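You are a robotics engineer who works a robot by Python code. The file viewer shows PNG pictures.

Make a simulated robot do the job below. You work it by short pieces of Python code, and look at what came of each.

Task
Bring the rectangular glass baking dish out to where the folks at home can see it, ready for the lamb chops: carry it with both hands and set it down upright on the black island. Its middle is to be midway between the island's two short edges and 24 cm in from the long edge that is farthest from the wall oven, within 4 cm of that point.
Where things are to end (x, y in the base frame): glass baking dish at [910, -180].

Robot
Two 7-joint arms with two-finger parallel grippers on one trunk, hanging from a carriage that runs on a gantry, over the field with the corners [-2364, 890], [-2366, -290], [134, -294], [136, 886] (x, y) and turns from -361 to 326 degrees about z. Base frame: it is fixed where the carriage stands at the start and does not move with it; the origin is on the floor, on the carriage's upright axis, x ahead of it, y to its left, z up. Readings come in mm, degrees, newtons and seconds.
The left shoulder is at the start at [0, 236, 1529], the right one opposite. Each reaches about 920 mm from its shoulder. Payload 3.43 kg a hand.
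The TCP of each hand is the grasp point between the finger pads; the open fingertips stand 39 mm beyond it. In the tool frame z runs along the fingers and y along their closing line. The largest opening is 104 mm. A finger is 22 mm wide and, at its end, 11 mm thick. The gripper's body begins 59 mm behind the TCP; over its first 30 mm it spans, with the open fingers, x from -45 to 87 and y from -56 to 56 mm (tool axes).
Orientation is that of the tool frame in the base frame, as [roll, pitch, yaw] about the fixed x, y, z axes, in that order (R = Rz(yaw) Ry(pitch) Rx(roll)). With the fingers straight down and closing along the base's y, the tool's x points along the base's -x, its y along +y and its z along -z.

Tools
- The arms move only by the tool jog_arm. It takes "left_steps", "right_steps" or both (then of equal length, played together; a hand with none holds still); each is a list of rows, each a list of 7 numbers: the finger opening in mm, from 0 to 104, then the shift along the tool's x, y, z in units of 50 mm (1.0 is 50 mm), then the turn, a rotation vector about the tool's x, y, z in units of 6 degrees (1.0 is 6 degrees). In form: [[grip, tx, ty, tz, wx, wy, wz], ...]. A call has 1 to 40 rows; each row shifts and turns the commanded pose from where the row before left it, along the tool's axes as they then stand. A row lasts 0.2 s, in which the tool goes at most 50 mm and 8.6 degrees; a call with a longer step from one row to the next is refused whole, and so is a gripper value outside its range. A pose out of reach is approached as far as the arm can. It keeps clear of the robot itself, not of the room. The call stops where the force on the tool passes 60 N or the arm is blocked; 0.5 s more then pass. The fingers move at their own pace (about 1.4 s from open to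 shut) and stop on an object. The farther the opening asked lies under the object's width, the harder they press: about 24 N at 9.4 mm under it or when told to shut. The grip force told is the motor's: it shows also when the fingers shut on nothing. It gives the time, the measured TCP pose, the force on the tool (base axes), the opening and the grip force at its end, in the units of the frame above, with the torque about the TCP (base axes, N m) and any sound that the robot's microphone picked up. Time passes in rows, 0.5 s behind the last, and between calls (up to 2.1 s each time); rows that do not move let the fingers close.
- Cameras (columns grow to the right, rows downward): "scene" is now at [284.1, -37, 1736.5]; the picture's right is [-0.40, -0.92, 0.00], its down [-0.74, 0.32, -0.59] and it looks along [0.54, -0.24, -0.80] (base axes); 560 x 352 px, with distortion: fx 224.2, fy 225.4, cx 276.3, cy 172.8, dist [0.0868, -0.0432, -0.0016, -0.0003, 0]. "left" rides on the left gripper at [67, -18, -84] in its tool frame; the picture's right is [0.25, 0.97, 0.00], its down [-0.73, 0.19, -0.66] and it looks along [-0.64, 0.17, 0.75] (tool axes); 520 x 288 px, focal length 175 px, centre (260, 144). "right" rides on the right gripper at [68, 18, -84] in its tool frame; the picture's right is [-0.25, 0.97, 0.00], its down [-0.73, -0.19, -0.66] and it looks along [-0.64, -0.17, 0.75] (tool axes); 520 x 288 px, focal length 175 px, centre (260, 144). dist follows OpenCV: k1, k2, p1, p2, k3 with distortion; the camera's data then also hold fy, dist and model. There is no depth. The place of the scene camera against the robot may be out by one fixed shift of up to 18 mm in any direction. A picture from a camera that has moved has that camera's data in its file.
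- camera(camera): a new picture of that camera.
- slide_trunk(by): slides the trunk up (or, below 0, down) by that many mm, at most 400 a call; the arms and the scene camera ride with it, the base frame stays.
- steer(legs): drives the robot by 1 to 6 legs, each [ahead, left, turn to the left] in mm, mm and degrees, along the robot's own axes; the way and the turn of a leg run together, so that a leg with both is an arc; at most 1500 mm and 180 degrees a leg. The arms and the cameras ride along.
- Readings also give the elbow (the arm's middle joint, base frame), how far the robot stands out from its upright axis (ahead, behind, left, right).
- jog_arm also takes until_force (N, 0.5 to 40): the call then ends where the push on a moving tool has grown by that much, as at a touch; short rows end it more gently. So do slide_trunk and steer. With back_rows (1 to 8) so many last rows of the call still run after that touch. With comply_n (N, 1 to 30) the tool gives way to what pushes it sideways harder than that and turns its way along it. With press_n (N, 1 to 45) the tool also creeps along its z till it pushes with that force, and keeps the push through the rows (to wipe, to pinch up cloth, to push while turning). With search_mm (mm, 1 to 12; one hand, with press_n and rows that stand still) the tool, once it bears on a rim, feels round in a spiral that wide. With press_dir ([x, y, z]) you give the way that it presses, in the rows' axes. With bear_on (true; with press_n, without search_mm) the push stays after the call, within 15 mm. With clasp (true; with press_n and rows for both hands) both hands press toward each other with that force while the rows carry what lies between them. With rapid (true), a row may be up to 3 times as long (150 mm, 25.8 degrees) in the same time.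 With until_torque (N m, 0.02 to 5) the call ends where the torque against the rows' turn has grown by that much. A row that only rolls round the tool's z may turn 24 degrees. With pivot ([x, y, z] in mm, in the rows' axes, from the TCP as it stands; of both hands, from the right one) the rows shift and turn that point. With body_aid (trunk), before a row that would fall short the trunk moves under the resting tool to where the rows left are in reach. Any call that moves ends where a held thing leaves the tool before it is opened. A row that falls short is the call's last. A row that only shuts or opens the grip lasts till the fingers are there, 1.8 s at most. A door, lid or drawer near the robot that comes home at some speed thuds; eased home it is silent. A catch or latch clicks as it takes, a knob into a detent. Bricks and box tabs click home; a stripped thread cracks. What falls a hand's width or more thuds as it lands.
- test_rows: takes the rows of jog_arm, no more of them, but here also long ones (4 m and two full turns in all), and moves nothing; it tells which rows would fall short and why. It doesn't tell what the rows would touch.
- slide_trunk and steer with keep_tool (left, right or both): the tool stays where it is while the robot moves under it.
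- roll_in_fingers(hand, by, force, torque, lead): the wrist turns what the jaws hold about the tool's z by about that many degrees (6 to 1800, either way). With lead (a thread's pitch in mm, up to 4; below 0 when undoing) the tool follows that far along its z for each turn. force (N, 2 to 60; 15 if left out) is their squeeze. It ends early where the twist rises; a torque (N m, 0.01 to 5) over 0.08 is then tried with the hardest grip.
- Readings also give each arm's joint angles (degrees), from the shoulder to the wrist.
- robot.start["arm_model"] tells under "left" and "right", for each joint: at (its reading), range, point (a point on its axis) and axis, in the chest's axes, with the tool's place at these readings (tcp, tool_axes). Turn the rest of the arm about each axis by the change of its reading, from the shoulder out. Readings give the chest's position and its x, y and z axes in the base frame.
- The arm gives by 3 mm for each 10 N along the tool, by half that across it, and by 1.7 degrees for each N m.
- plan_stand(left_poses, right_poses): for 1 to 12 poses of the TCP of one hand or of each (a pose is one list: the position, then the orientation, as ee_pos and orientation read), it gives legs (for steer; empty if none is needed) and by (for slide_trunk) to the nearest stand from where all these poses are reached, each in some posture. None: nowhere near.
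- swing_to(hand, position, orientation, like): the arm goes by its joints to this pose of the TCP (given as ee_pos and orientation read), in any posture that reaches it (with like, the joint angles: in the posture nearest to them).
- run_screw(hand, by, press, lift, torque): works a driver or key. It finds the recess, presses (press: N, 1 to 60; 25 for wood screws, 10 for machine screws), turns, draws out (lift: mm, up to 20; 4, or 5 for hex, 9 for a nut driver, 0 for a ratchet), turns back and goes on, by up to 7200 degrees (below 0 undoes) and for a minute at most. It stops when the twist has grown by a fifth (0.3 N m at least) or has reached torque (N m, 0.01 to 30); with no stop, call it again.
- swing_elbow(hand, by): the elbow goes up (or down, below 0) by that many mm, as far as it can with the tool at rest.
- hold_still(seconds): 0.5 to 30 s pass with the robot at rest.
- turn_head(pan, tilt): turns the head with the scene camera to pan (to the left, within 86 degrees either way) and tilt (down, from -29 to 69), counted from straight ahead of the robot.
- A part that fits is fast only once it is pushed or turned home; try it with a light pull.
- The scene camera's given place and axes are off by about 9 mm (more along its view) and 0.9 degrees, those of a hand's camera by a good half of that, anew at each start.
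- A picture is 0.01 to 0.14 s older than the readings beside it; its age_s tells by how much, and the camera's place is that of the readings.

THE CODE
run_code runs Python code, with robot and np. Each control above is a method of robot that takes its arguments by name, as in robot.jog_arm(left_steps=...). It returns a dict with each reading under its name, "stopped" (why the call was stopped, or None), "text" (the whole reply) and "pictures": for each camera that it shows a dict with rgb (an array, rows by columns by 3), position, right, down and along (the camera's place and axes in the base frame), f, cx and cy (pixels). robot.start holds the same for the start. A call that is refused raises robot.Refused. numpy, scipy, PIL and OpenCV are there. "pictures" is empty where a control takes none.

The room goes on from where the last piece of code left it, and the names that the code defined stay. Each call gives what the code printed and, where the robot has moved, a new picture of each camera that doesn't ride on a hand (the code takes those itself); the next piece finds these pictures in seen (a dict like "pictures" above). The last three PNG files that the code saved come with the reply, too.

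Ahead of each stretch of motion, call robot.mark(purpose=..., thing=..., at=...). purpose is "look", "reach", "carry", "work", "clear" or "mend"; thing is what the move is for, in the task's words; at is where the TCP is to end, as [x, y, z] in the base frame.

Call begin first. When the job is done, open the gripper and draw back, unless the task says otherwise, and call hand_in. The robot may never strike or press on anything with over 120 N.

Request:
begin()

```text
The code runs in /workdir/runs/start0.
clock: 0.0
left_ee_pos: [572.3, 38.7, 1250.5]
left_orientation: [-179.8, 0.2, 180.0]
left_force: [-0.6, -0.5, 0.1]
left_moment: [0.02, 0.01, -0.03]
left_grip_width: 104.2
left_grip_force: 0.0
left_joint angles: [-18.9, 47.1, -5.5, 76.1, 107.6, 162.1, 126.5]
left_elbow: [240.4, 154.6, 1322.6]
right_ee_pos: [364.7, -304.3, 1189.2]
right_orientation: [-180.0, 0.0, -180.0]
right_force: [0.3, -0.3, -0.4]
right_moment: [0.04, 0.01, -0.03]
right_grip_width: 104.2
right_grip_force: 0.0
right_joint angles: [10.7, -30.2, 55.7, 92.6, 105.8, 163.9, 95.1]
right_elbow: [21.2, -241.7, 1259.4]
trunk travel left (down, up): [-542.0, 98.0]
robot x, y, heading: [0.5, -1.8, 0.1]
stands out: [635.0, 160.0, 326.0, 371.0]
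chest position: [-0.1, 0.3, 1528.1]
chest axes: [[1.0, 0.0, 0.0], [0.0, 1.0, 0.0], [0.0, 0.0, 1.0]]
head pan, tilt: [-23.7, 53.5]
at 0 s; pictures: scene
```

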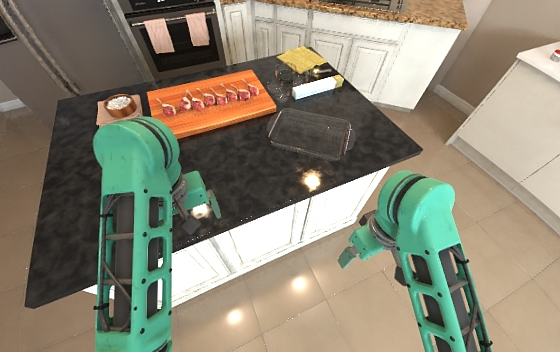

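```python
from PIL import Image
import json
s=robot.start
print(s.keys())
for k,v in s.items():
    if k not in('pictures','text'): print(k,v)
p=s['pictures']['scene']
print({k:v for k,v in p.items() if k!='rgb'})
def save(p,name,sc=3,box=None):
    im=Image.fromarray(np.asarray(p['rgb']).astype(np.uint8))
    if box: im=im.crop(box)
    im=im.resize((int(im.width*sc),int(im.height*sc)),Image.LANCZOS); im.save(name)
save(p,'scene.png',3)
l=robot.camera(camera='left'); r=robot.camera(camera='right')
save(l['pictures']['left'],'l.png',2); save(r['pictures']['right'],'r.png',2)
```

```text
dict_keys(['stopped', 'text', 'clock', 'left_ee_pos', 'left_orientation', 'left_force', 'left_moment', 'left_grip_width', 'left_grip_force', 'left_joint angles', 'left_elbow', 'right_ee_pos', 'right_orientation', 'right_force', 'right_moment', 'right_grip_width', 'right_grip_force', 'right_joint angles', 'right_elbow', 'trunk travel left (down, up)', 'robot x, y, heading', 'stands out', 'chest position', 'chest axes', 'head pan, tilt', 'pictures', 'arm_model'])
stopped None
clock 0.0
left_ee_pos [572.3, 38.7, 1250.5]
left_orientation [-179.8, 0.2, 180.0]
left_force [-0.6, -0.5, 0.1]
left_moment [0.02, 0.01, -0.03]
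left_grip_width 104.2
left_grip_force 0.0
left_joint angles [-18.9, 47.1, -5.5, 76.1, 107.6, 162.1, 126.5]
left_elbow [240.4, 154.6, 1322.6]
right_ee_pos [364.7, -304.3, 1189.2]
right_orientation [-180.0, 0.0, -180.0]
right_force [0.3, -0.3, -0.4]
right_moment [0.04, 0.01, -0.03]
right_grip_width 104.2
right_grip_force 0.0
right_joint angles [10.7, -30.2, 55.7, 92.6, 105.8, 163.9, 95.1]
right_elbow [21.2, -241.7, 1259.4]
trunk travel left (down, up) [-542.0, 98.0]
robot x, y, heading [0.5, -1.8, 0.1]
stands out [635.0, 160.0, 326.0, 371.0]
chest position [-0.1, 0.3, 1528.1]
chest axes [[1.0, 0.0, 0.0], [0.0, 1.0, 0.0], [0.0, 0.0, 1.0]]
head pan, tilt [-23.7, 53.5]
arm_model {'left': {'at': [-18.94, 47.1, -5.51, 76.12, 107.58, 162.08, 126.49], 'range': [[-107.0, 107.0], [-66.0, 124.0], [-26.0, 95.0], [2.0, 147.0], [-164.0, 164.0], [-164.0, 164.0], [-172.0, 172.0]], 'point': [[0.0, 235.9, 102.8], [0.0, 235.9, 0.0], [112.0, 197.5, -110.1], [240.1, 153.5, -206.1], [357.5, 113.2, -183.3], [572.0, 39.6, -64.3], [572.1, 39.5, -134.3]], 'axis': [[0.0, 0.0, 1.0], [-0.3246, -0.9459, 0.0], [-0.3246, -0.9459, 0.0], [-0.3246, -0.9459, 0.0], [-0.8375, 0.2874, -0.4649], [-0.6969, 0.5157, 0.4984], [-0.0012, 0.0018, 1.0]], 'slides': [False, False, False, False, False, False, False], 'tcp': [572.2, 39.3, -278.8], 'tool_axes': [[-1.0, -0.0003, -0.0012], [-0.0003, 1.0, -0.0018], [0.0012, -0.0018, -1.0]]}, 'right': {'at': [10.75, -30.21, 55.72, 92.55, 105.84, 163.86, 95.09], 'range': [[-107.0, 107.0], [-66.0, 124.0], [-26.0, 95.0], [2.0, 147.0], [-164.0, 164.0], [-164.0, 164.0], [-172.0, 172.0]], 'point': [[0.0, -235.9, 102.8], [0.0, -235.9, 0.0], [-79.9, -220.7, -139.7], [21.8, -240.0, -269.5], [143.6, -263.2, -245.9], [365.6, -305.3, -125.4], [365.6, -305.3, -195.4]], 'axis': [[0.0, 0.0, -1.0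], [-0.1864, -0.9825, 0.0], [-0.1864, -0.9825, 0.0], [-0.1864, -0.9825, 0.0], [0.8669, -0.1645, 0.4705], [0.8627, 0.0768, -0.4998], [0.0005, 0.0001, -1.0]], 'slides': [False, False, False, False, False, False, False], 'tcp': [365.7, -305.3, -339.9], 'tool_axes': [[-1.0, 0.0001, -0.0004], [0.0001, 1.0, 0.0001], [0.0005, 0.0001, -1.0]]}}
{'position': array([ 284.1,  -37. , 1736.5]), 'right': array([-0.4023, -0.9155,  0.    ]), 'down': array([-0.7361,  0.3234, -0.5946]), 'along': array([ 0.5444, -0.2392, -0.804 ]), 'f': 224.2, 'cx': 276.3, 'cy': 172.8, 'fy': 225.4, 'dist': array([ 0.0868, -0.0432, -0.0016, -0.0003,  0.    ]), 'model': 'radial', 'age_s': 0.091}
at 0 s; pictures: scene.png, l.png, r.png
```

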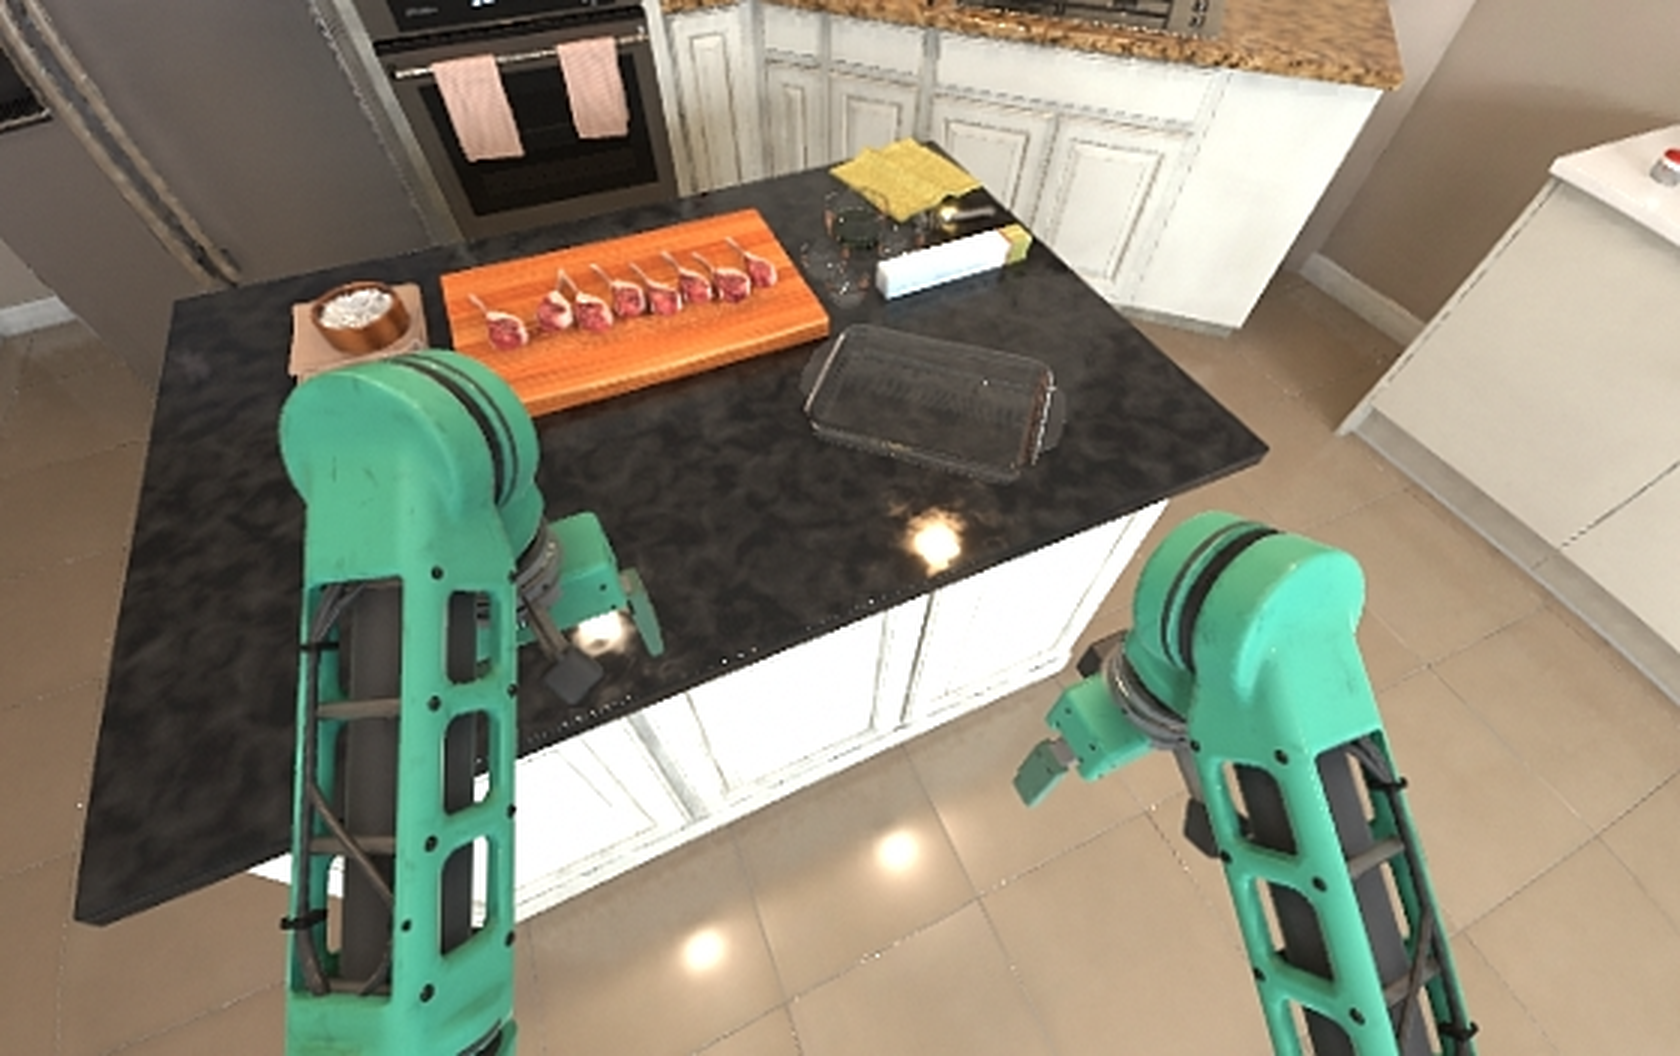

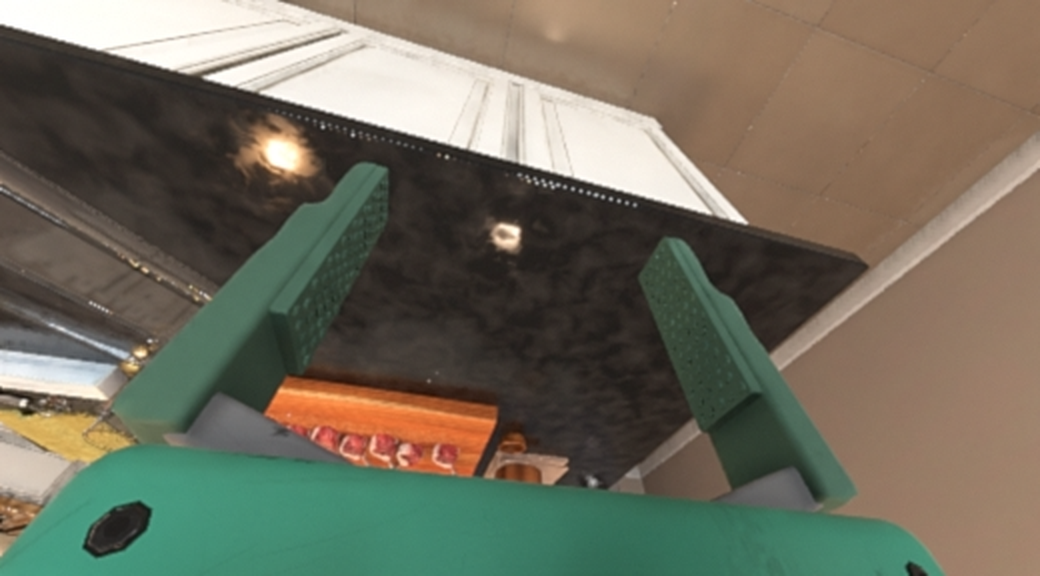

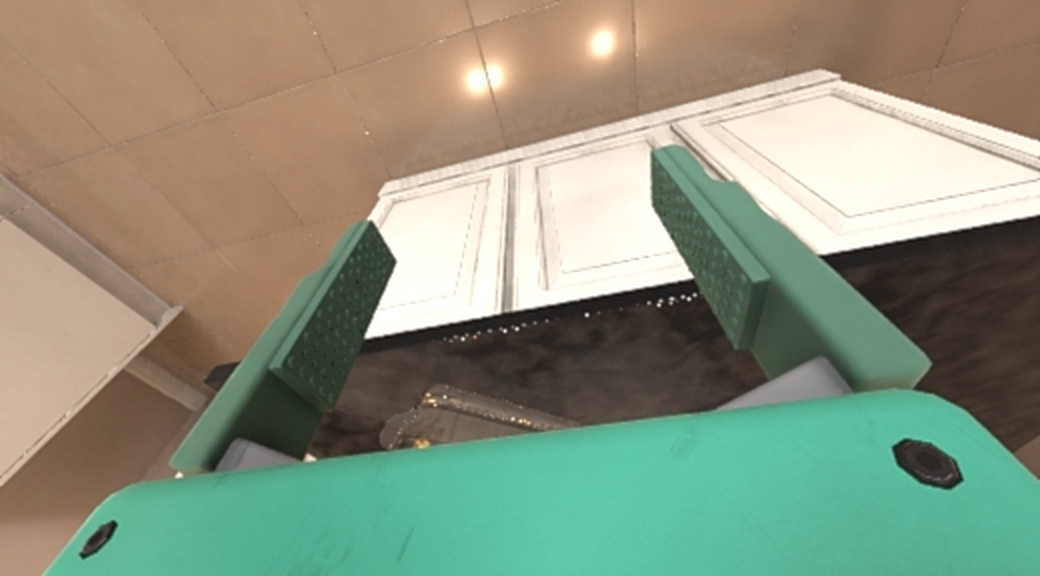

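```python
import cv2
from scipy.spatial.transform import Rotation as Rot
def ray(p,u,v):
    fx=p['f']; fy=p.get('fy',fx)
    K=np.array([[fx,0,p['cx']],[0,fy,p['cy']],[0,0,1]])
    d=np.array(p.get('dist',np.zeros(5)),float)
    x,y=cv2.undistortPointsIter(np.array([[[u,v]]],float),K,d,None,None,(3,100,1e-9))[0,0]
    r=np.array(p['right'])*x+np.array(p['down'])*y+np.array(p['along'])
    return np.array(p['position'],float), r/np.linalg.norm(r)
def onz(p,u,v,z):
    o,d=ray(p,u,v); return o+d*(z-o[2])/d[2]
def proj(p,P):
    P=np.atleast_2d(P).astype(float)
    R=np.array([p['right'],p['down'],p['along']])
    c=(P-np.array(p['position']))@R.T
    x=c[:,0]/c[:,2];y=c[:,1]/c[:,2]
    k1,k2,p1,p2,k3=p.get('dist',np.zeros(5))
    r2=x*x+y*y; f=1+k1*r2+k2*r2**2+k3*r2**3
    xd=x*f+2*p1*x*y+p2*(r2+2*x*x); yd=y*f+p1*(r2+2*y*y)+2*p2*x*y
    return np.c_[p['f']*xd+p['cx'],p.get('fy',p['f'])*yd+p['cy']]
def tri(rs):
    A=np.zeros((3,3));b=np.zeros(3)
    for o,d in rs:
        M=np.eye(3)-np.outer(d,d);A+=M;b+=M@o
    X=np.linalg.solve(A,b)
    return X,[np.linalg.norm(np.cross(X-o,d)) for o,d in rs]
S0=p;L0=l['pictures']['left'];R0=r['pictures']['right']
def px(u,v,sc,o=(0,0)): return (u/sc-0.5+o[0], v/sc-0.5+o[1])
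print(tri([ray(S0,*px(77,917,3)),ray(L0,*px(868,266,2))]))
print(tri([ray(S0,*px(1269,448,3)),ray(R0,*px(205,382,2))]))
for z in (900,920,940):
    print(z,[onz(S0,*px(u,v,3),z).round() for u,v in [(77,917),(1269,448),(932,141),(175,299)]])
save(S0,'dish.png',10,(255,95,370,175))
save(R0,'r.png',6,(90,150,310,250))
save(L0,'l.png',6,(0,50,160,230))
```

```text
(array([705.12302479, 674.05888242, 868.11704911]), [np.float64(3.9239525635665777), np.float64(3.92395256356651)])
(array([  700.00447785, -1012.16748319,   888.18659897]), [np.float64(1.2166835245331158), np.float64(1.2166835245329652)])
900 [array([694., 650., 900.]), array([ 695., -998.,  900.]), array([1832., -998.,  900.]), array([1836.,  657.,  900.])]
920 [array([684., 633., 920.]), array([ 685., -975.,  920.]), array([1795., -975.,  920.]), array([1799.,  640.,  920.])]
940 [array([674., 617., 940.]), array([ 675., -952.,  940.]), array([1758., -952.,  940.]), array([1762.,  624.,  940.])]
at 0 s; pictures: dish.png, r.png, l.png
```

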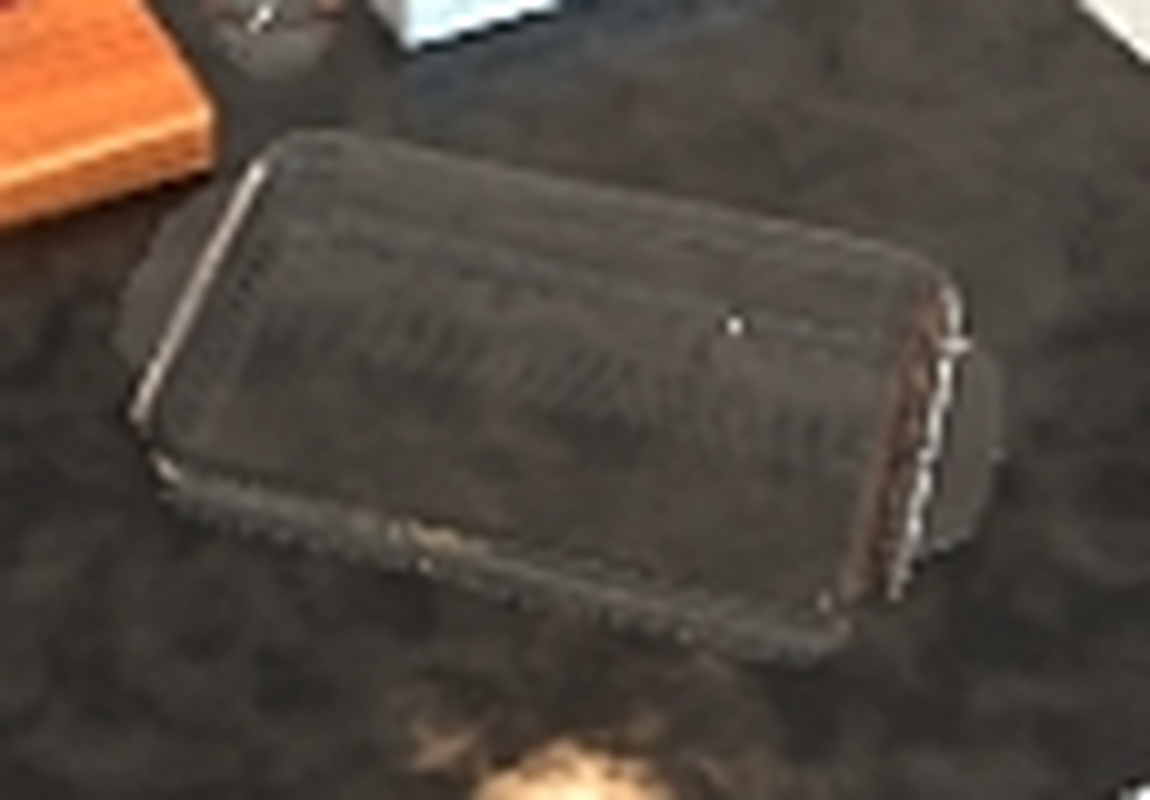

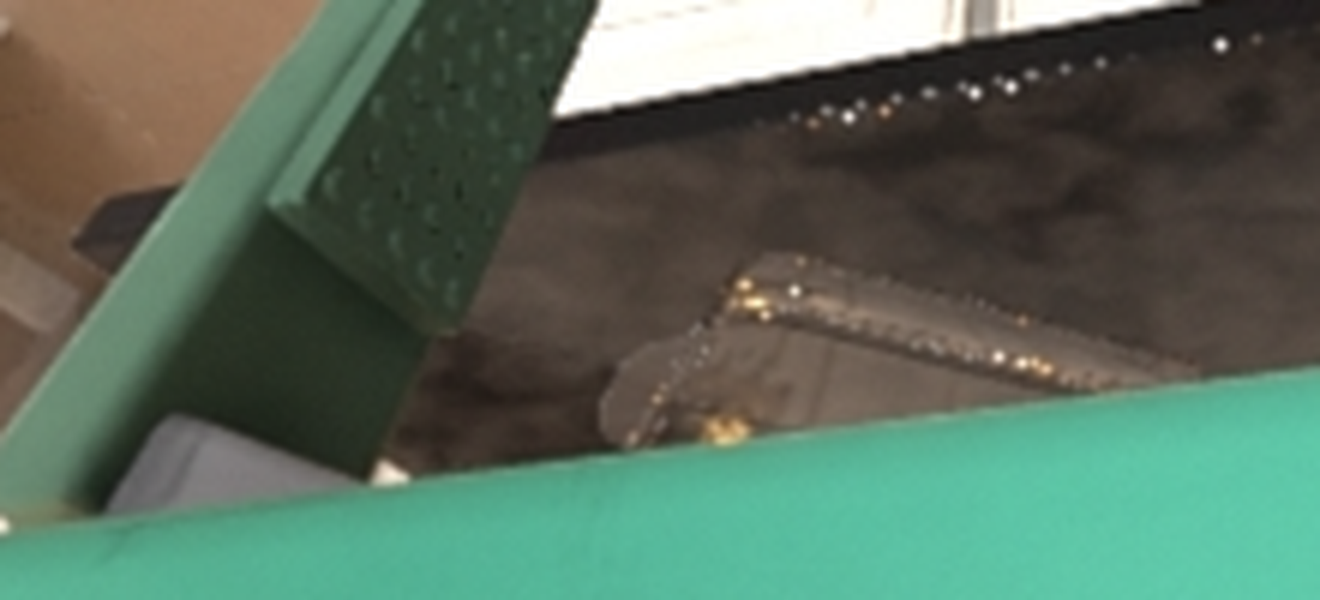

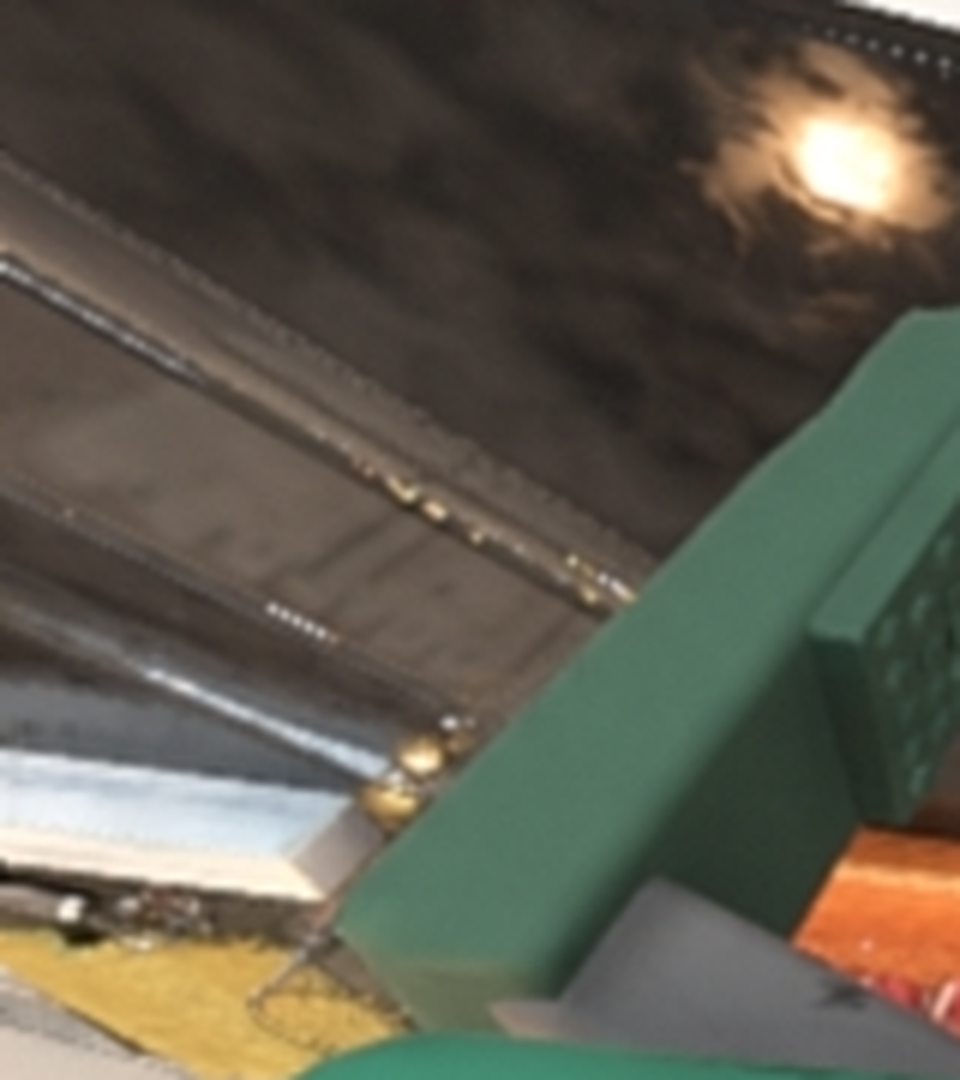

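```python
for z in (860,880,900,920,940):
    print(z,'L',[onz(L0,*px(u,v,2),z).round()[:2] for u,v in [(300,118),(440,156),(560,180),(635,203)]],
      'R',[onz(R0,*px(u,v,2),z).round()[:2] for u,v in [(450,339),(560,318),(690,295)]],
      'S',[onz(S0,*px(u,v,3),z).round()[:2] for u,v in [(570,722),(725,660),(870,601)]])
for z in (930,950,970):
    print(z,[onz(S0,*px(u,v,10,(255,95)),z).round()[:2] for u,v in [(280,120),(965,262),(885,640),(120,450),(135,270),(995,455)]])
save(S0,'a.png',8,(135,60,290,150))
save(L0,'b.png',8,(120,170,300,250))
```

```text
860 L [array([ 698., -217.]), array([701., -41.]), array([692., 126.]), array([698., 245.])] R [array([ 730., -532.]), array([ 727., -332.]), array([ 727., -123.])] S [array([715., 146.]), array([715., -65.]), array([ 717., -292.])]
880 L [array([ 690., -207.]), array([693., -39.]), array([684., 122.]), array([690., 236.])] R [array([ 709., -520.]), array([ 706., -330.]), array([ 706., -131.])] S [array([705., 142.]), array([705., -65.]), array([ 707., -286.])]
900 L [array([ 682., -197.]), array([685., -36.]), array([677., 118.]), array([682., 226.])] R [array([ 688., -509.]), array([ 685., -328.]), array([ 685., -139.])] S [array([695., 138.]), array([695., -64.]), array([ 697., -280.])]
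920 L [array([ 674., -187.]), array([677., -34.]), array([669., 113.]), array([673., 217.])] R [array([ 667., -497.]), array([ 664., -326.]), array([ 665., -147.])] S [array([685., 133.]), array([685., -63.]), array([ 688., -274.])]
940 L [array([ 665., -177.]), array([668., -31.]), array([661., 109.]), array([665., 207.])] R [array([ 646., -485.]), array([ 644., -324.]), array([ 644., -155.])] S [array([675., 129.]), array([675., -63.]), array([ 678., -268.])]
930 [array([1241., -496.]), array([ 984., -778.]), array([ 780., -594.]), array([1039., -315.]), array([1159., -373.]), array([ 859., -710.])]
950 [array([1217., -484.]), array([ 966., -759.]), array([ 768., -581.]), array([1020., -308.]), array([1137., -364.]), array([ 845., -693.])]
970 [array([1193., -473.]), array([ 949., -741.]), array([ 756., -567.]), array([1001., -301.]), array([1115., -356.]), array([ 831., -676.])]
at 0 s; pictures: a.png, b.png
```

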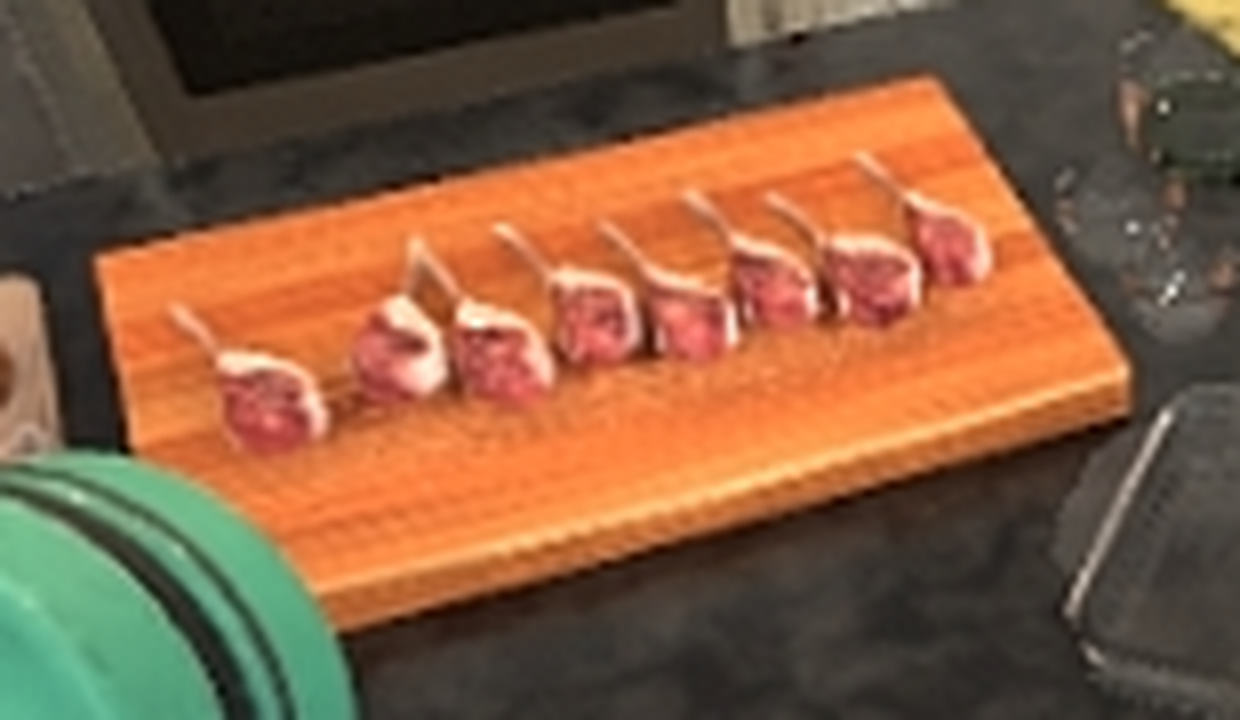

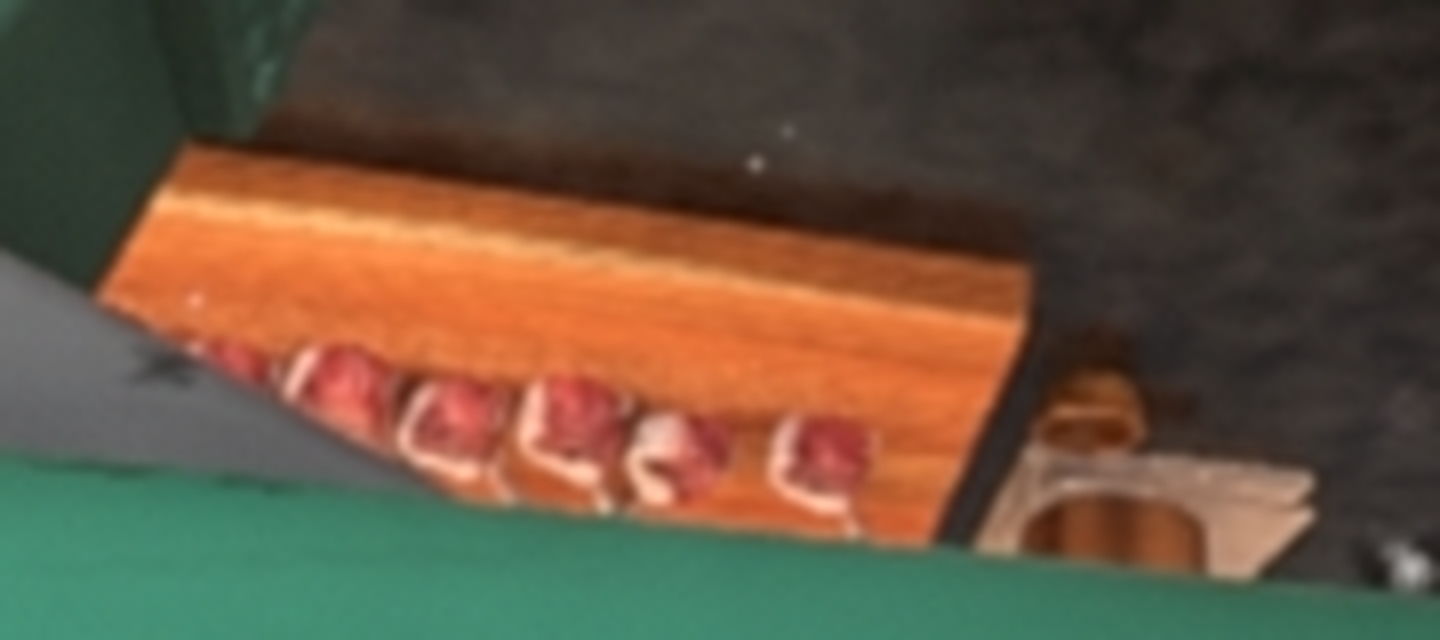

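```python
from scipy.optimize import least_squares
AM=s['arm_model']
def fk(h,q,allp=False):
    m=AM[h]; R=np.eye(3); t=np.zeros(3); pts=[]
    for i in range(7):
        a=np.array(m['axis'][i]);a=a/np.linalg.norm(a); pt=np.array(m['point'][i])
        pts.append(R@pt+t)
        Ri=Rot.from_rotvec(a*np.radians(q[i]-m['at'][i])).as_matrix()
        t=t+R@(pt-Ri@pt); R=R@Ri
    P=R@np.array(m['tcp'])+t; T=R@np.array(m['tool_axes']).T
    return (P,T,np.array(pts)) if allp else (P,T)
def Rz(a): return Rot.from_euler('z',a,degrees=True).as_matrix()
def ik(h,P,T,q0,w=0.02):
    m=AM[h]; lo,hi=np.array(m['range']).T
    q0=np.clip(q0,lo+.01,hi-.01)
    def f(q):
        p_,t_=fk(h,q)
        return np.r_[p_-P,300*Rot.from_matrix(t_@T.T).as_rotvec(),w*(q-q0)]
    r_=least_squares(f,q0,bounds=(lo,hi))
    return r_.x,np.linalg.norm(r_.fun[:6])
def toolR(head,pitch,roll=0):
    # fingers point along heading, pitch below level, camera on top; roll about the level heading axis
    z=np.array([np.cos(np.radians(pitch)),0,-np.sin(np.radians(pitch))])
    x=np.array([np.sin(np.radians(pitch)),0,np.cos(np.radians(pitch))])
    return Rz(head)@Rot.from_euler('x',roll,degrees=True).as_matrix()@np.c_[x,np.cross(z,x),z]
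def rpy(T): return Rot.from_matrix(T).as_euler('xyz',degrees=True)
def R_of(o): return Rot.from_euler('xyz',o,degrees=True).as_matrix()
for h in('left','right'):
    best=0
    for q3 in np.arange(-26,30,2):
        for q4 in np.arange(2,30,2):
            q=np.array([0,90,q3,q4,0,0,0.]);P,T,pts=fk(h,q,True);d=np.linalg.norm(pts[5]-pts[1])
            if d>best:best=d;bq=(q3,q4,np.linalg.norm(P-pts[5]))
    print(h,best,bq)
C=np.array([975,-525,965.]);ang=47
U=Rz(ang)[:,0];V=Rz(ang-90)[:,0]
for pitch in (30,35,40,45):
  for vt in (-20,-40,-60):
    T=toolR(ang-90,pitch)
    PL=C+U*195+V*vt;PR=C-U*195+V*vt
    out=[]
    for hd in range(-60,0):
        d=[]
        for P,sg in((PL,1),(PR,-1)):
            W=P-T[:,2]*214.5; sh=np.array([134,-292,0])+Rz(hd)@[0,236*sg,0]
            d.append(np.linalg.norm((W-sh)[:2]))
        out.append((round(max(d)),hd))
    ps=robot.plan_stand(left_poses=[list(PL)+list(rpy(T))],right_poses=[list(PR)+list(rpy(T))])
    print(pitch,vt,min(out),ps['text'][:200])
```

```text
left 706.140206835778 (np.int64(-12), np.int64(18), np.float64(214.50031090100828))
right 706.1162031532035 (np.int64(-12), np.int64(18), np.float64(214.50002447578376))
30 -20 (699, -36) legs: None
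by: None
30 -40 (682, -36) legs: None
by: None
30 -60 (667, -36) legs: None
by: None
35 -20 (708, -36) legs: None
by: None
35 -40 (691, -36) legs: None
by: None
35 -60 (675, -36) legs: None
by: None
40 -20 (718, -37) legs: None
by: None
40 -40 (700, -36) legs: None
by: None
40 -60 (683, -36) legs: None
by: None
45 -20 (728, -37) legs: None
by: None
45 -40 (711, -36) legs: None
by: None
45 -60 (694, -36) legs: None
by: None
at 0 s; pictures: scene
```

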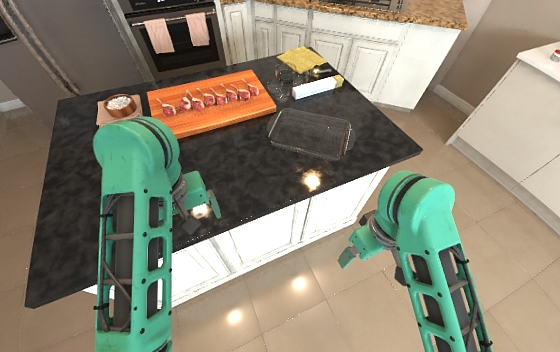

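```python
def row(P0,T0,P1,T1,g):
    return [float(g)]+list(T0.T@(np.array(P1)-P0)/50)+list(np.degrees(Rot.from_matrix(T0.T@T1).as_rotvec())/6)
def pose(st,h): return np.array(st[h+'_ee_pos']),R_of(st[h+'_orientation'])
st=s
hd=-36; ch=np.array([134,-292,1110.])
T=toolR(-43,35)
rng=np.random.default_rng(0)
for h,sg in(('left',1),('right',-1)):
    P=C+sg*U*195+V*-40
    Pc=Rz(-hd)@(P-ch);Tc=Rz(-hd)@T
    lo,hi=np.array(AM[h]['range']).T
    for k in range(6):
        q,e=ik(h,Pc,Tc,rng.uniform(lo,hi))
        if e<2: print(h,q.round(),round(e,2))
    print('from now',ik(h,Pc,Tc,np.array(AM[h]['at'])))
    P0,T0=pose(st,h)
    rr=robot.test_rows(**{h+'_steps':[row(P0,T0,Pc+st['chest position'],Tc,104)]})
    print(rr['text'])
for dx in (50,100,150):
    PL=C+U*195+V*-40-[dx,0,0];PR=C-U*195+V*-40-[dx,0,0]
    print(dx,robot.plan_stand(left_poses=[list(PL)+list(rpy(T))],right_poses=[list(PR)+list(rpy(T))])['text'])
```

```text
left [  25.   67.   18.   14. -164.   62.  -57.] 0.05
left [  25.   67.   18.   14. -164.   62.  -57.] 0.02
from now (array([ 45.77876844,  87.24783661, -13.10402541,  18.8750259 ,
       163.99999929, 164.        , 172.        ]), np.float64(470.9431162961488))
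left hand would fall short: row 1 (row 1: joint 7 at its end (1 is at the shoulder); short by 393.0 mm and 128.0 degrees; another posture of the arm reaches the last pose; with body_aid the robot looks for a place from which the rows are in reach)
right [ -33.   70.   -2.   36.  -16.  -73. -115.] 0.04
right [ -33.   67.    9.   27.  -17.  -72. -114.] 0.01
right [ -33.   66.   14.   21.  -18.  -70. -114.] 0.06
from now (array([-32.86786849,  66.66223581,   8.56578233,  27.58787052,
       123.20731093,  71.68922846,  25.79117949]), np.float64(0.05345154196354768))
right hand would fall short: row 1 (row 1: the arm would meet the other arm; short by 338.0 mm and 97.0 degrees; another posture of the arm reaches the last pose; with body_aid the robot looks for a place from which the rows are in reach)
50 legs: None
by: None
100 legs: [[134.3, -224.6, 0.0], [0.0, 0.0, -30.0]]
by: -500.0
150 legs: [[134.3, -224.6, 0.0], [0.0, 0.0, -30.0]]
by: -400.0
at 0 s; pictures: scene
```

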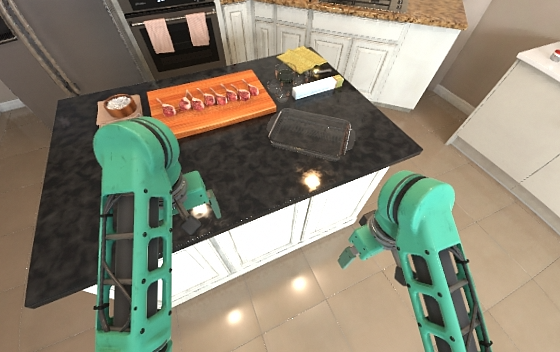

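```python
def leg_to(st,x,y,hd):
    x0,y0,h0=st['robot x, y, heading']
    d=(Rz(-h0)@[x-x0,y-y0,0])[:2]; ph=np.radians(hd-h0)
    M=np.eye(2) if abs(ph)<1e-6 else np.array([[np.sin(ph),-(1-np.cos(ph))],[1-np.cos(ph),np.sin(ph)]])/ph
    a=np.linalg.solve(M,d); return [float(a[0]),float(a[1]),float(hd-h0)]
lg=leg_to(st,132,-291,-36);print(lg)
robot.mark(purpose='reach',thing='glass baking dish',at=[float(v) for v in C+U*195+V*-40])
st=robot.steer(legs=[lg]);print(st['text'])
st=robot.turn_head(pan=16,tilt=45);print(st['text'])
S1=robot.camera(camera='scene')['pictures']['scene']
L1=robot.camera(camera='left')['pictures']['left']
R1=robot.camera(camera='right')['pictures']['right']
save(S1,'scene.png',3);save(L1,'l.png',3);save(R1,'r.png',2)
```

```text
[217.8119637209728, -238.52268426899127, -36.1]
clock: 2.4
left_ee_pos: [618.1, -592.8, 1249.3]
left_orientation: [-179.9, 0.2, 144.0]
left_force: [0.3, -0.6, -0.1]
left_moment: [0.02, 0.02, 0.0]
left_grip_width: 104.2
left_grip_force: 0.0
left_joint angles: [-18.9, 47.1, -5.5, 76.1, 107.5, 162.1, 126.5]
left_elbow: [418.2, -303.4, 1323.5]
right_ee_pos: [248.0, -750.8, 1188.5]
right_orientation: [-180.0, 0.0, 144.0]
right_force: [0.3, -1.0, -0.5]
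right_moment: [-0.01, 0.01, -0.02]
right_grip_width: 104.2
right_grip_force: 0.0
right_joint angles: [10.7, -30.2, 55.7, 92.5, 105.8, 163.9, 95.1]
right_elbow: [11.0, -495.3, 1259.5]
trunk travel left (down, up): [-542.0, 98.0]
robot x, y, heading: [132.1, -292.2, -35.9]
stands out: [635.0, 160.0, 326.0, 371.0]
chest position: [132.0, -288.0, 1528.8]
chest axes: [[0.8089, -0.588, -0.0001], [0.588, 0.8089, -0.0001], [0.0001, 0.0, 1.0]]
head pan, tilt: [-23.7, 53.5]
clock: 3.8
left_ee_pos: [618.4, -593.9, 1250.3]
left_orientation: [-179.9, 0.2, 144.0]
left_force: [0.6, 0.3, -0.4]
left_moment: [0.02, -0.03, 0.01]
left_grip_width: 104.2
left_grip_force: 0.1
left_joint angles: [-18.9, 47.1, -5.5, 76.1, 107.6, 162.1, 126.5]
left_elbow: [419.1, -305.8, 1322.6]
right_ee_pos: [247.4, -751.4, 1189.1]
right_orientation: [-180.0, 0.0, 144.0]
right_force: [-0.5, -0.6, 0.9]
right_moment: [0.0, -0.01, -0.03]
right_grip_width: 104.2
right_grip_force: 0.0
right_joint angles: [10.7, -30.2, 55.7, 92.6, 105.8, 163.9, 95.1]
right_elbow: [8.4, -494.8, 1256.6]
trunk travel left (down, up): [-542.0, 98.0]
robot x, y, heading: [132.3, -292.7, -35.9]
stands out: [635.0, 160.0, 326.0, 371.0]
chest position: [132.3, -288.5, 1528.8]
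chest axes: [[0.8086, -0.5884, 0.0], [0.5884, 0.8086, 0.0], [0.0, 0.0, 1.0]]
head pan, tilt: [16.0, 45.0]
at 4 s; pictures: scene, scene.png, l.png, r.png
```

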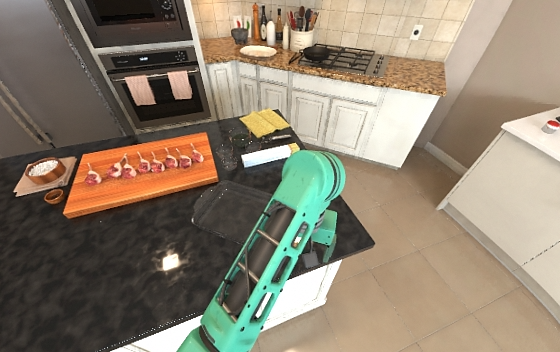

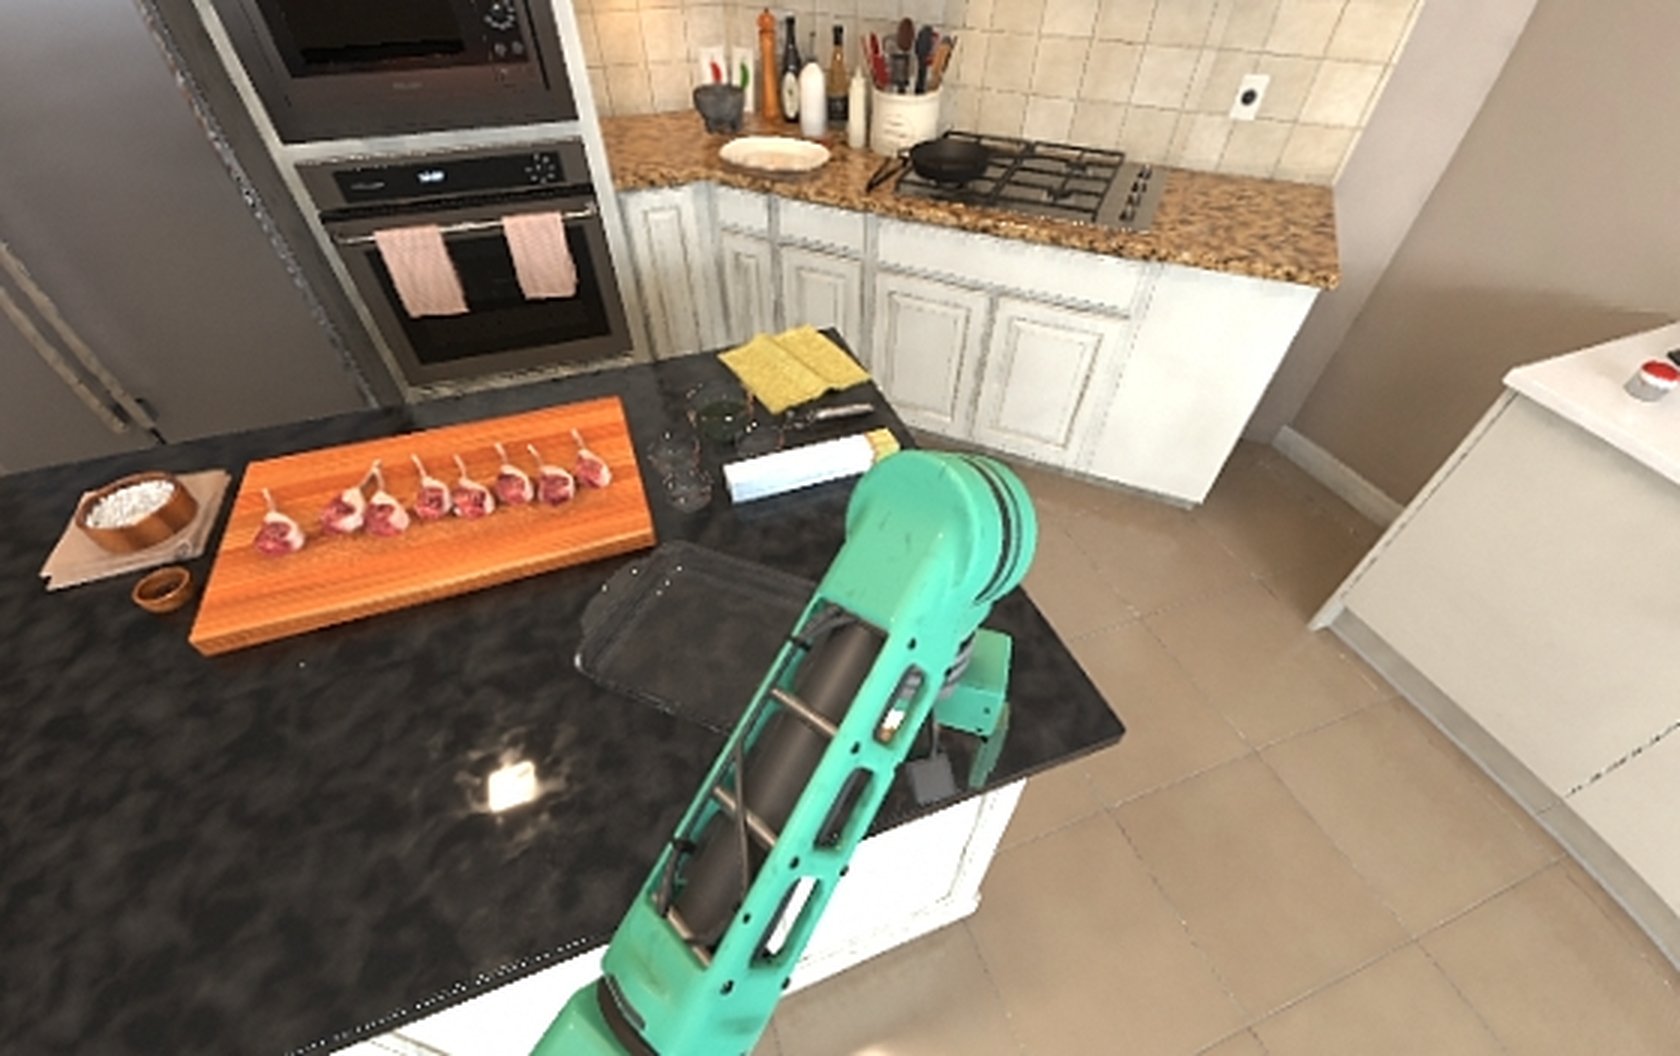

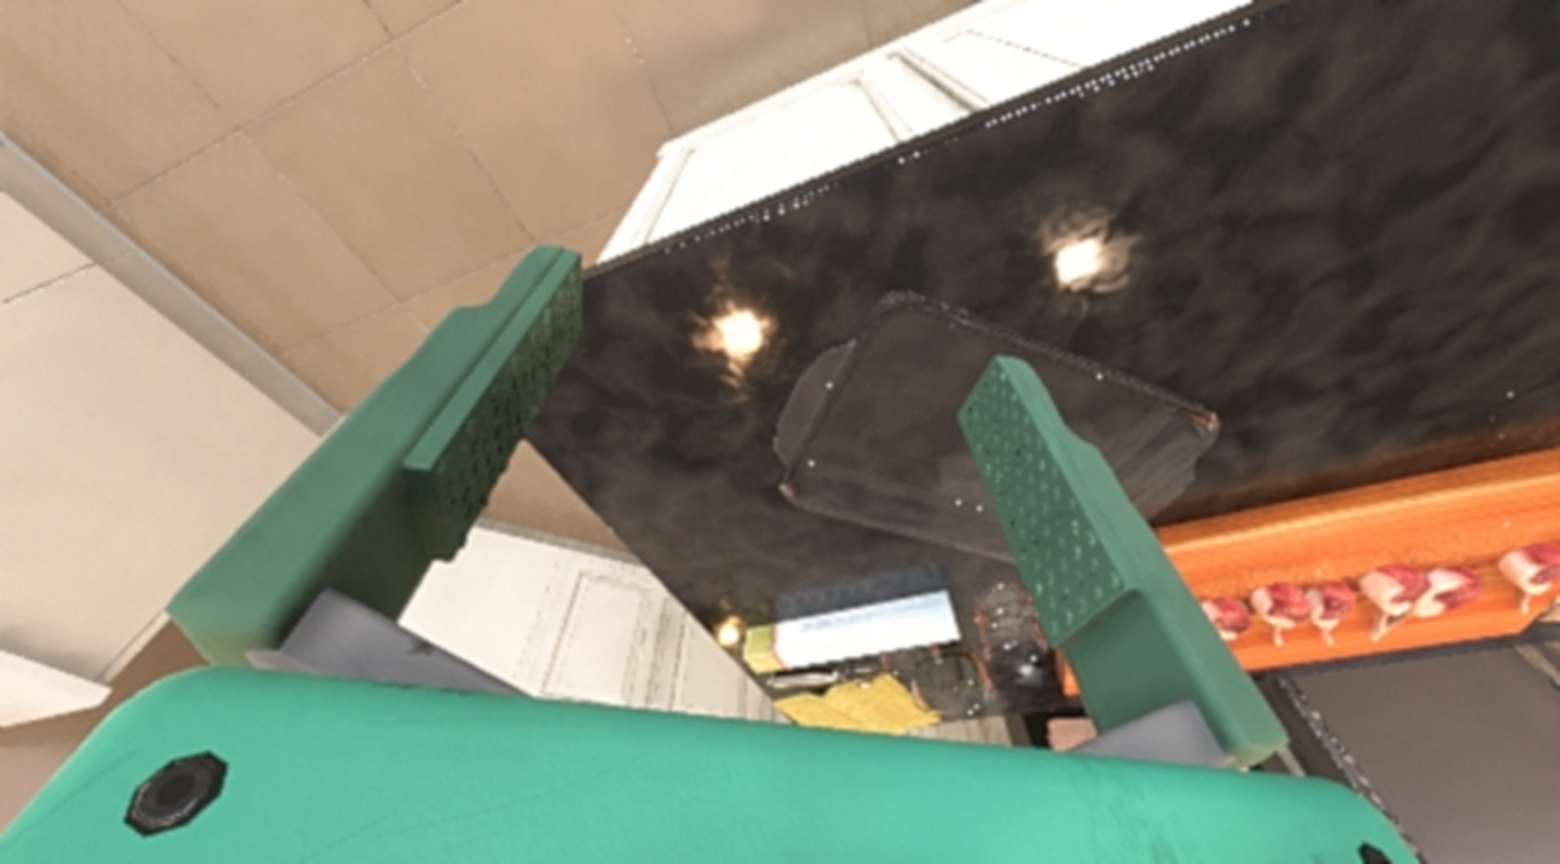

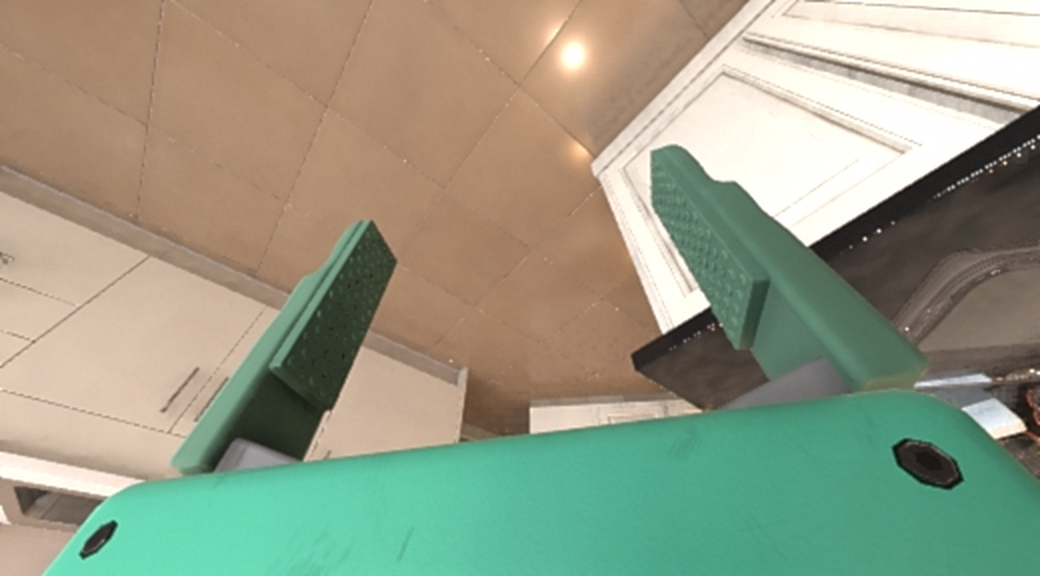

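```python
def cam(c,n=4):
    ps=[robot.camera(camera=c)['pictures'][c] for _ in range(n)]
    q=dict(ps[-1]);q['rgb']=np.mean([np.asarray(x['rgb'],float) for x in ps],0);return q
def enh(p,lo=20,hi=130):
    q=dict(p);q['rgb']=np.clip((np.asarray(p['rgb'],float)-lo)/(hi-lo),0,1)*255;return q
L1=cam('left');S1=cam('scene');R1=cam('right')
save(enh(L1),'l.png',8,(250,85,420,200))
save(enh(S1),'s.png',10,(180,165,290,255))
save(enh(R1),'r.png',10,(430,100,520,190))
print(tri([ray(S0,*px(1269,448,3)),ray(R0,*px(205,382,2)),ray(R1,*px(633,367,2)),ray(S1,*px(1126,731,3))]))
print(tri([ray(R0,*px(205,382,2)),ray(R1,*px(633,367,2))]))
for z in(890,900,910,920):print(z,[onz(L1,*px(u,v,3),z).round()[:2] for u,v in [(780,211),(903,160),(1020,114),(1245,23)]],[onz(R1,*px(u,v,2),z).round()[:2] for u,v in [(864,239),(1000,163)]])
ch=np.array([132,-289,1110.])
for h,sg in(('left',1),('right',-1)):
    P=C+sg*U*195+V*-40
    Pc=Rz(-hd)@(P-ch);Tc=Rz(-hd)@T
    lo,hi=np.array(AM[h]['range']).T
    seen_=set()
    for k in range(40):
        q0=rng.uniform(lo,hi);q0[:4]=[25*sg,67,9,27]
        q,e=ik(h,Pc,Tc,q0)
        key=(round(q[4]/30),q[5]>0,round(q[6]/30))
        if e<2 and key not in seen_: seen_.add(key);print(h,q.round(),round(e,2))
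```

```text
(array([ 676.465768  , -965.67994421,  912.67837952]), [np.float64(13.699275365650402), np.float64(3.068782001949454), np.float64(10.16275960935885), np.float64(3.4330828920909022)])
(array([ 665.8573133 , -956.62066372,  914.80979907]), [np.float64(4.076969723464129), np.float64(4.076969723464374)])
890 [array([ 688., -623.]), array([ 687., -521.]), array([ 688., -434.]), array([ 688., -290.])] [array([ 705., -608.]), array([ 709., -476.])]
900 [array([ 685., -622.]), array([ 684., -522.]), array([ 685., -437.]), array([ 685., -297.])] [array([ 692., -610.]), array([ 696., -482.])]
910 [array([ 682., -621.]), array([ 681., -523.]), array([ 682., -440.]), array([ 682., -303.])] [array([ 679., -613.]), array([ 682., -488.])]
920 [array([ 679., -619.]), array([ 678., -524.]), array([ 679., -443.]), array([ 679., -309.])] [array([ 665., -615.]), array([ 669., -494.])]
left [ 25. 104. -21.   2.  53. -48. 140.] 0.04
left [  25.   73.   19.    2. -160.   57.  -59.] 0.03
right [ -33.   71.   -1.   34.  -16.  -72. -115.] 0.03
right [-33.  72.  20.   2. 123.  63.  35.] 0.03
right [-33. 105. -23.   2. 120.  54.  47.] 0.03
right [ -33.  105.  -23.    2.  -32.  -54. -105.] 0.02
at 4 s; pictures: l.png, s.png, r.png
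```

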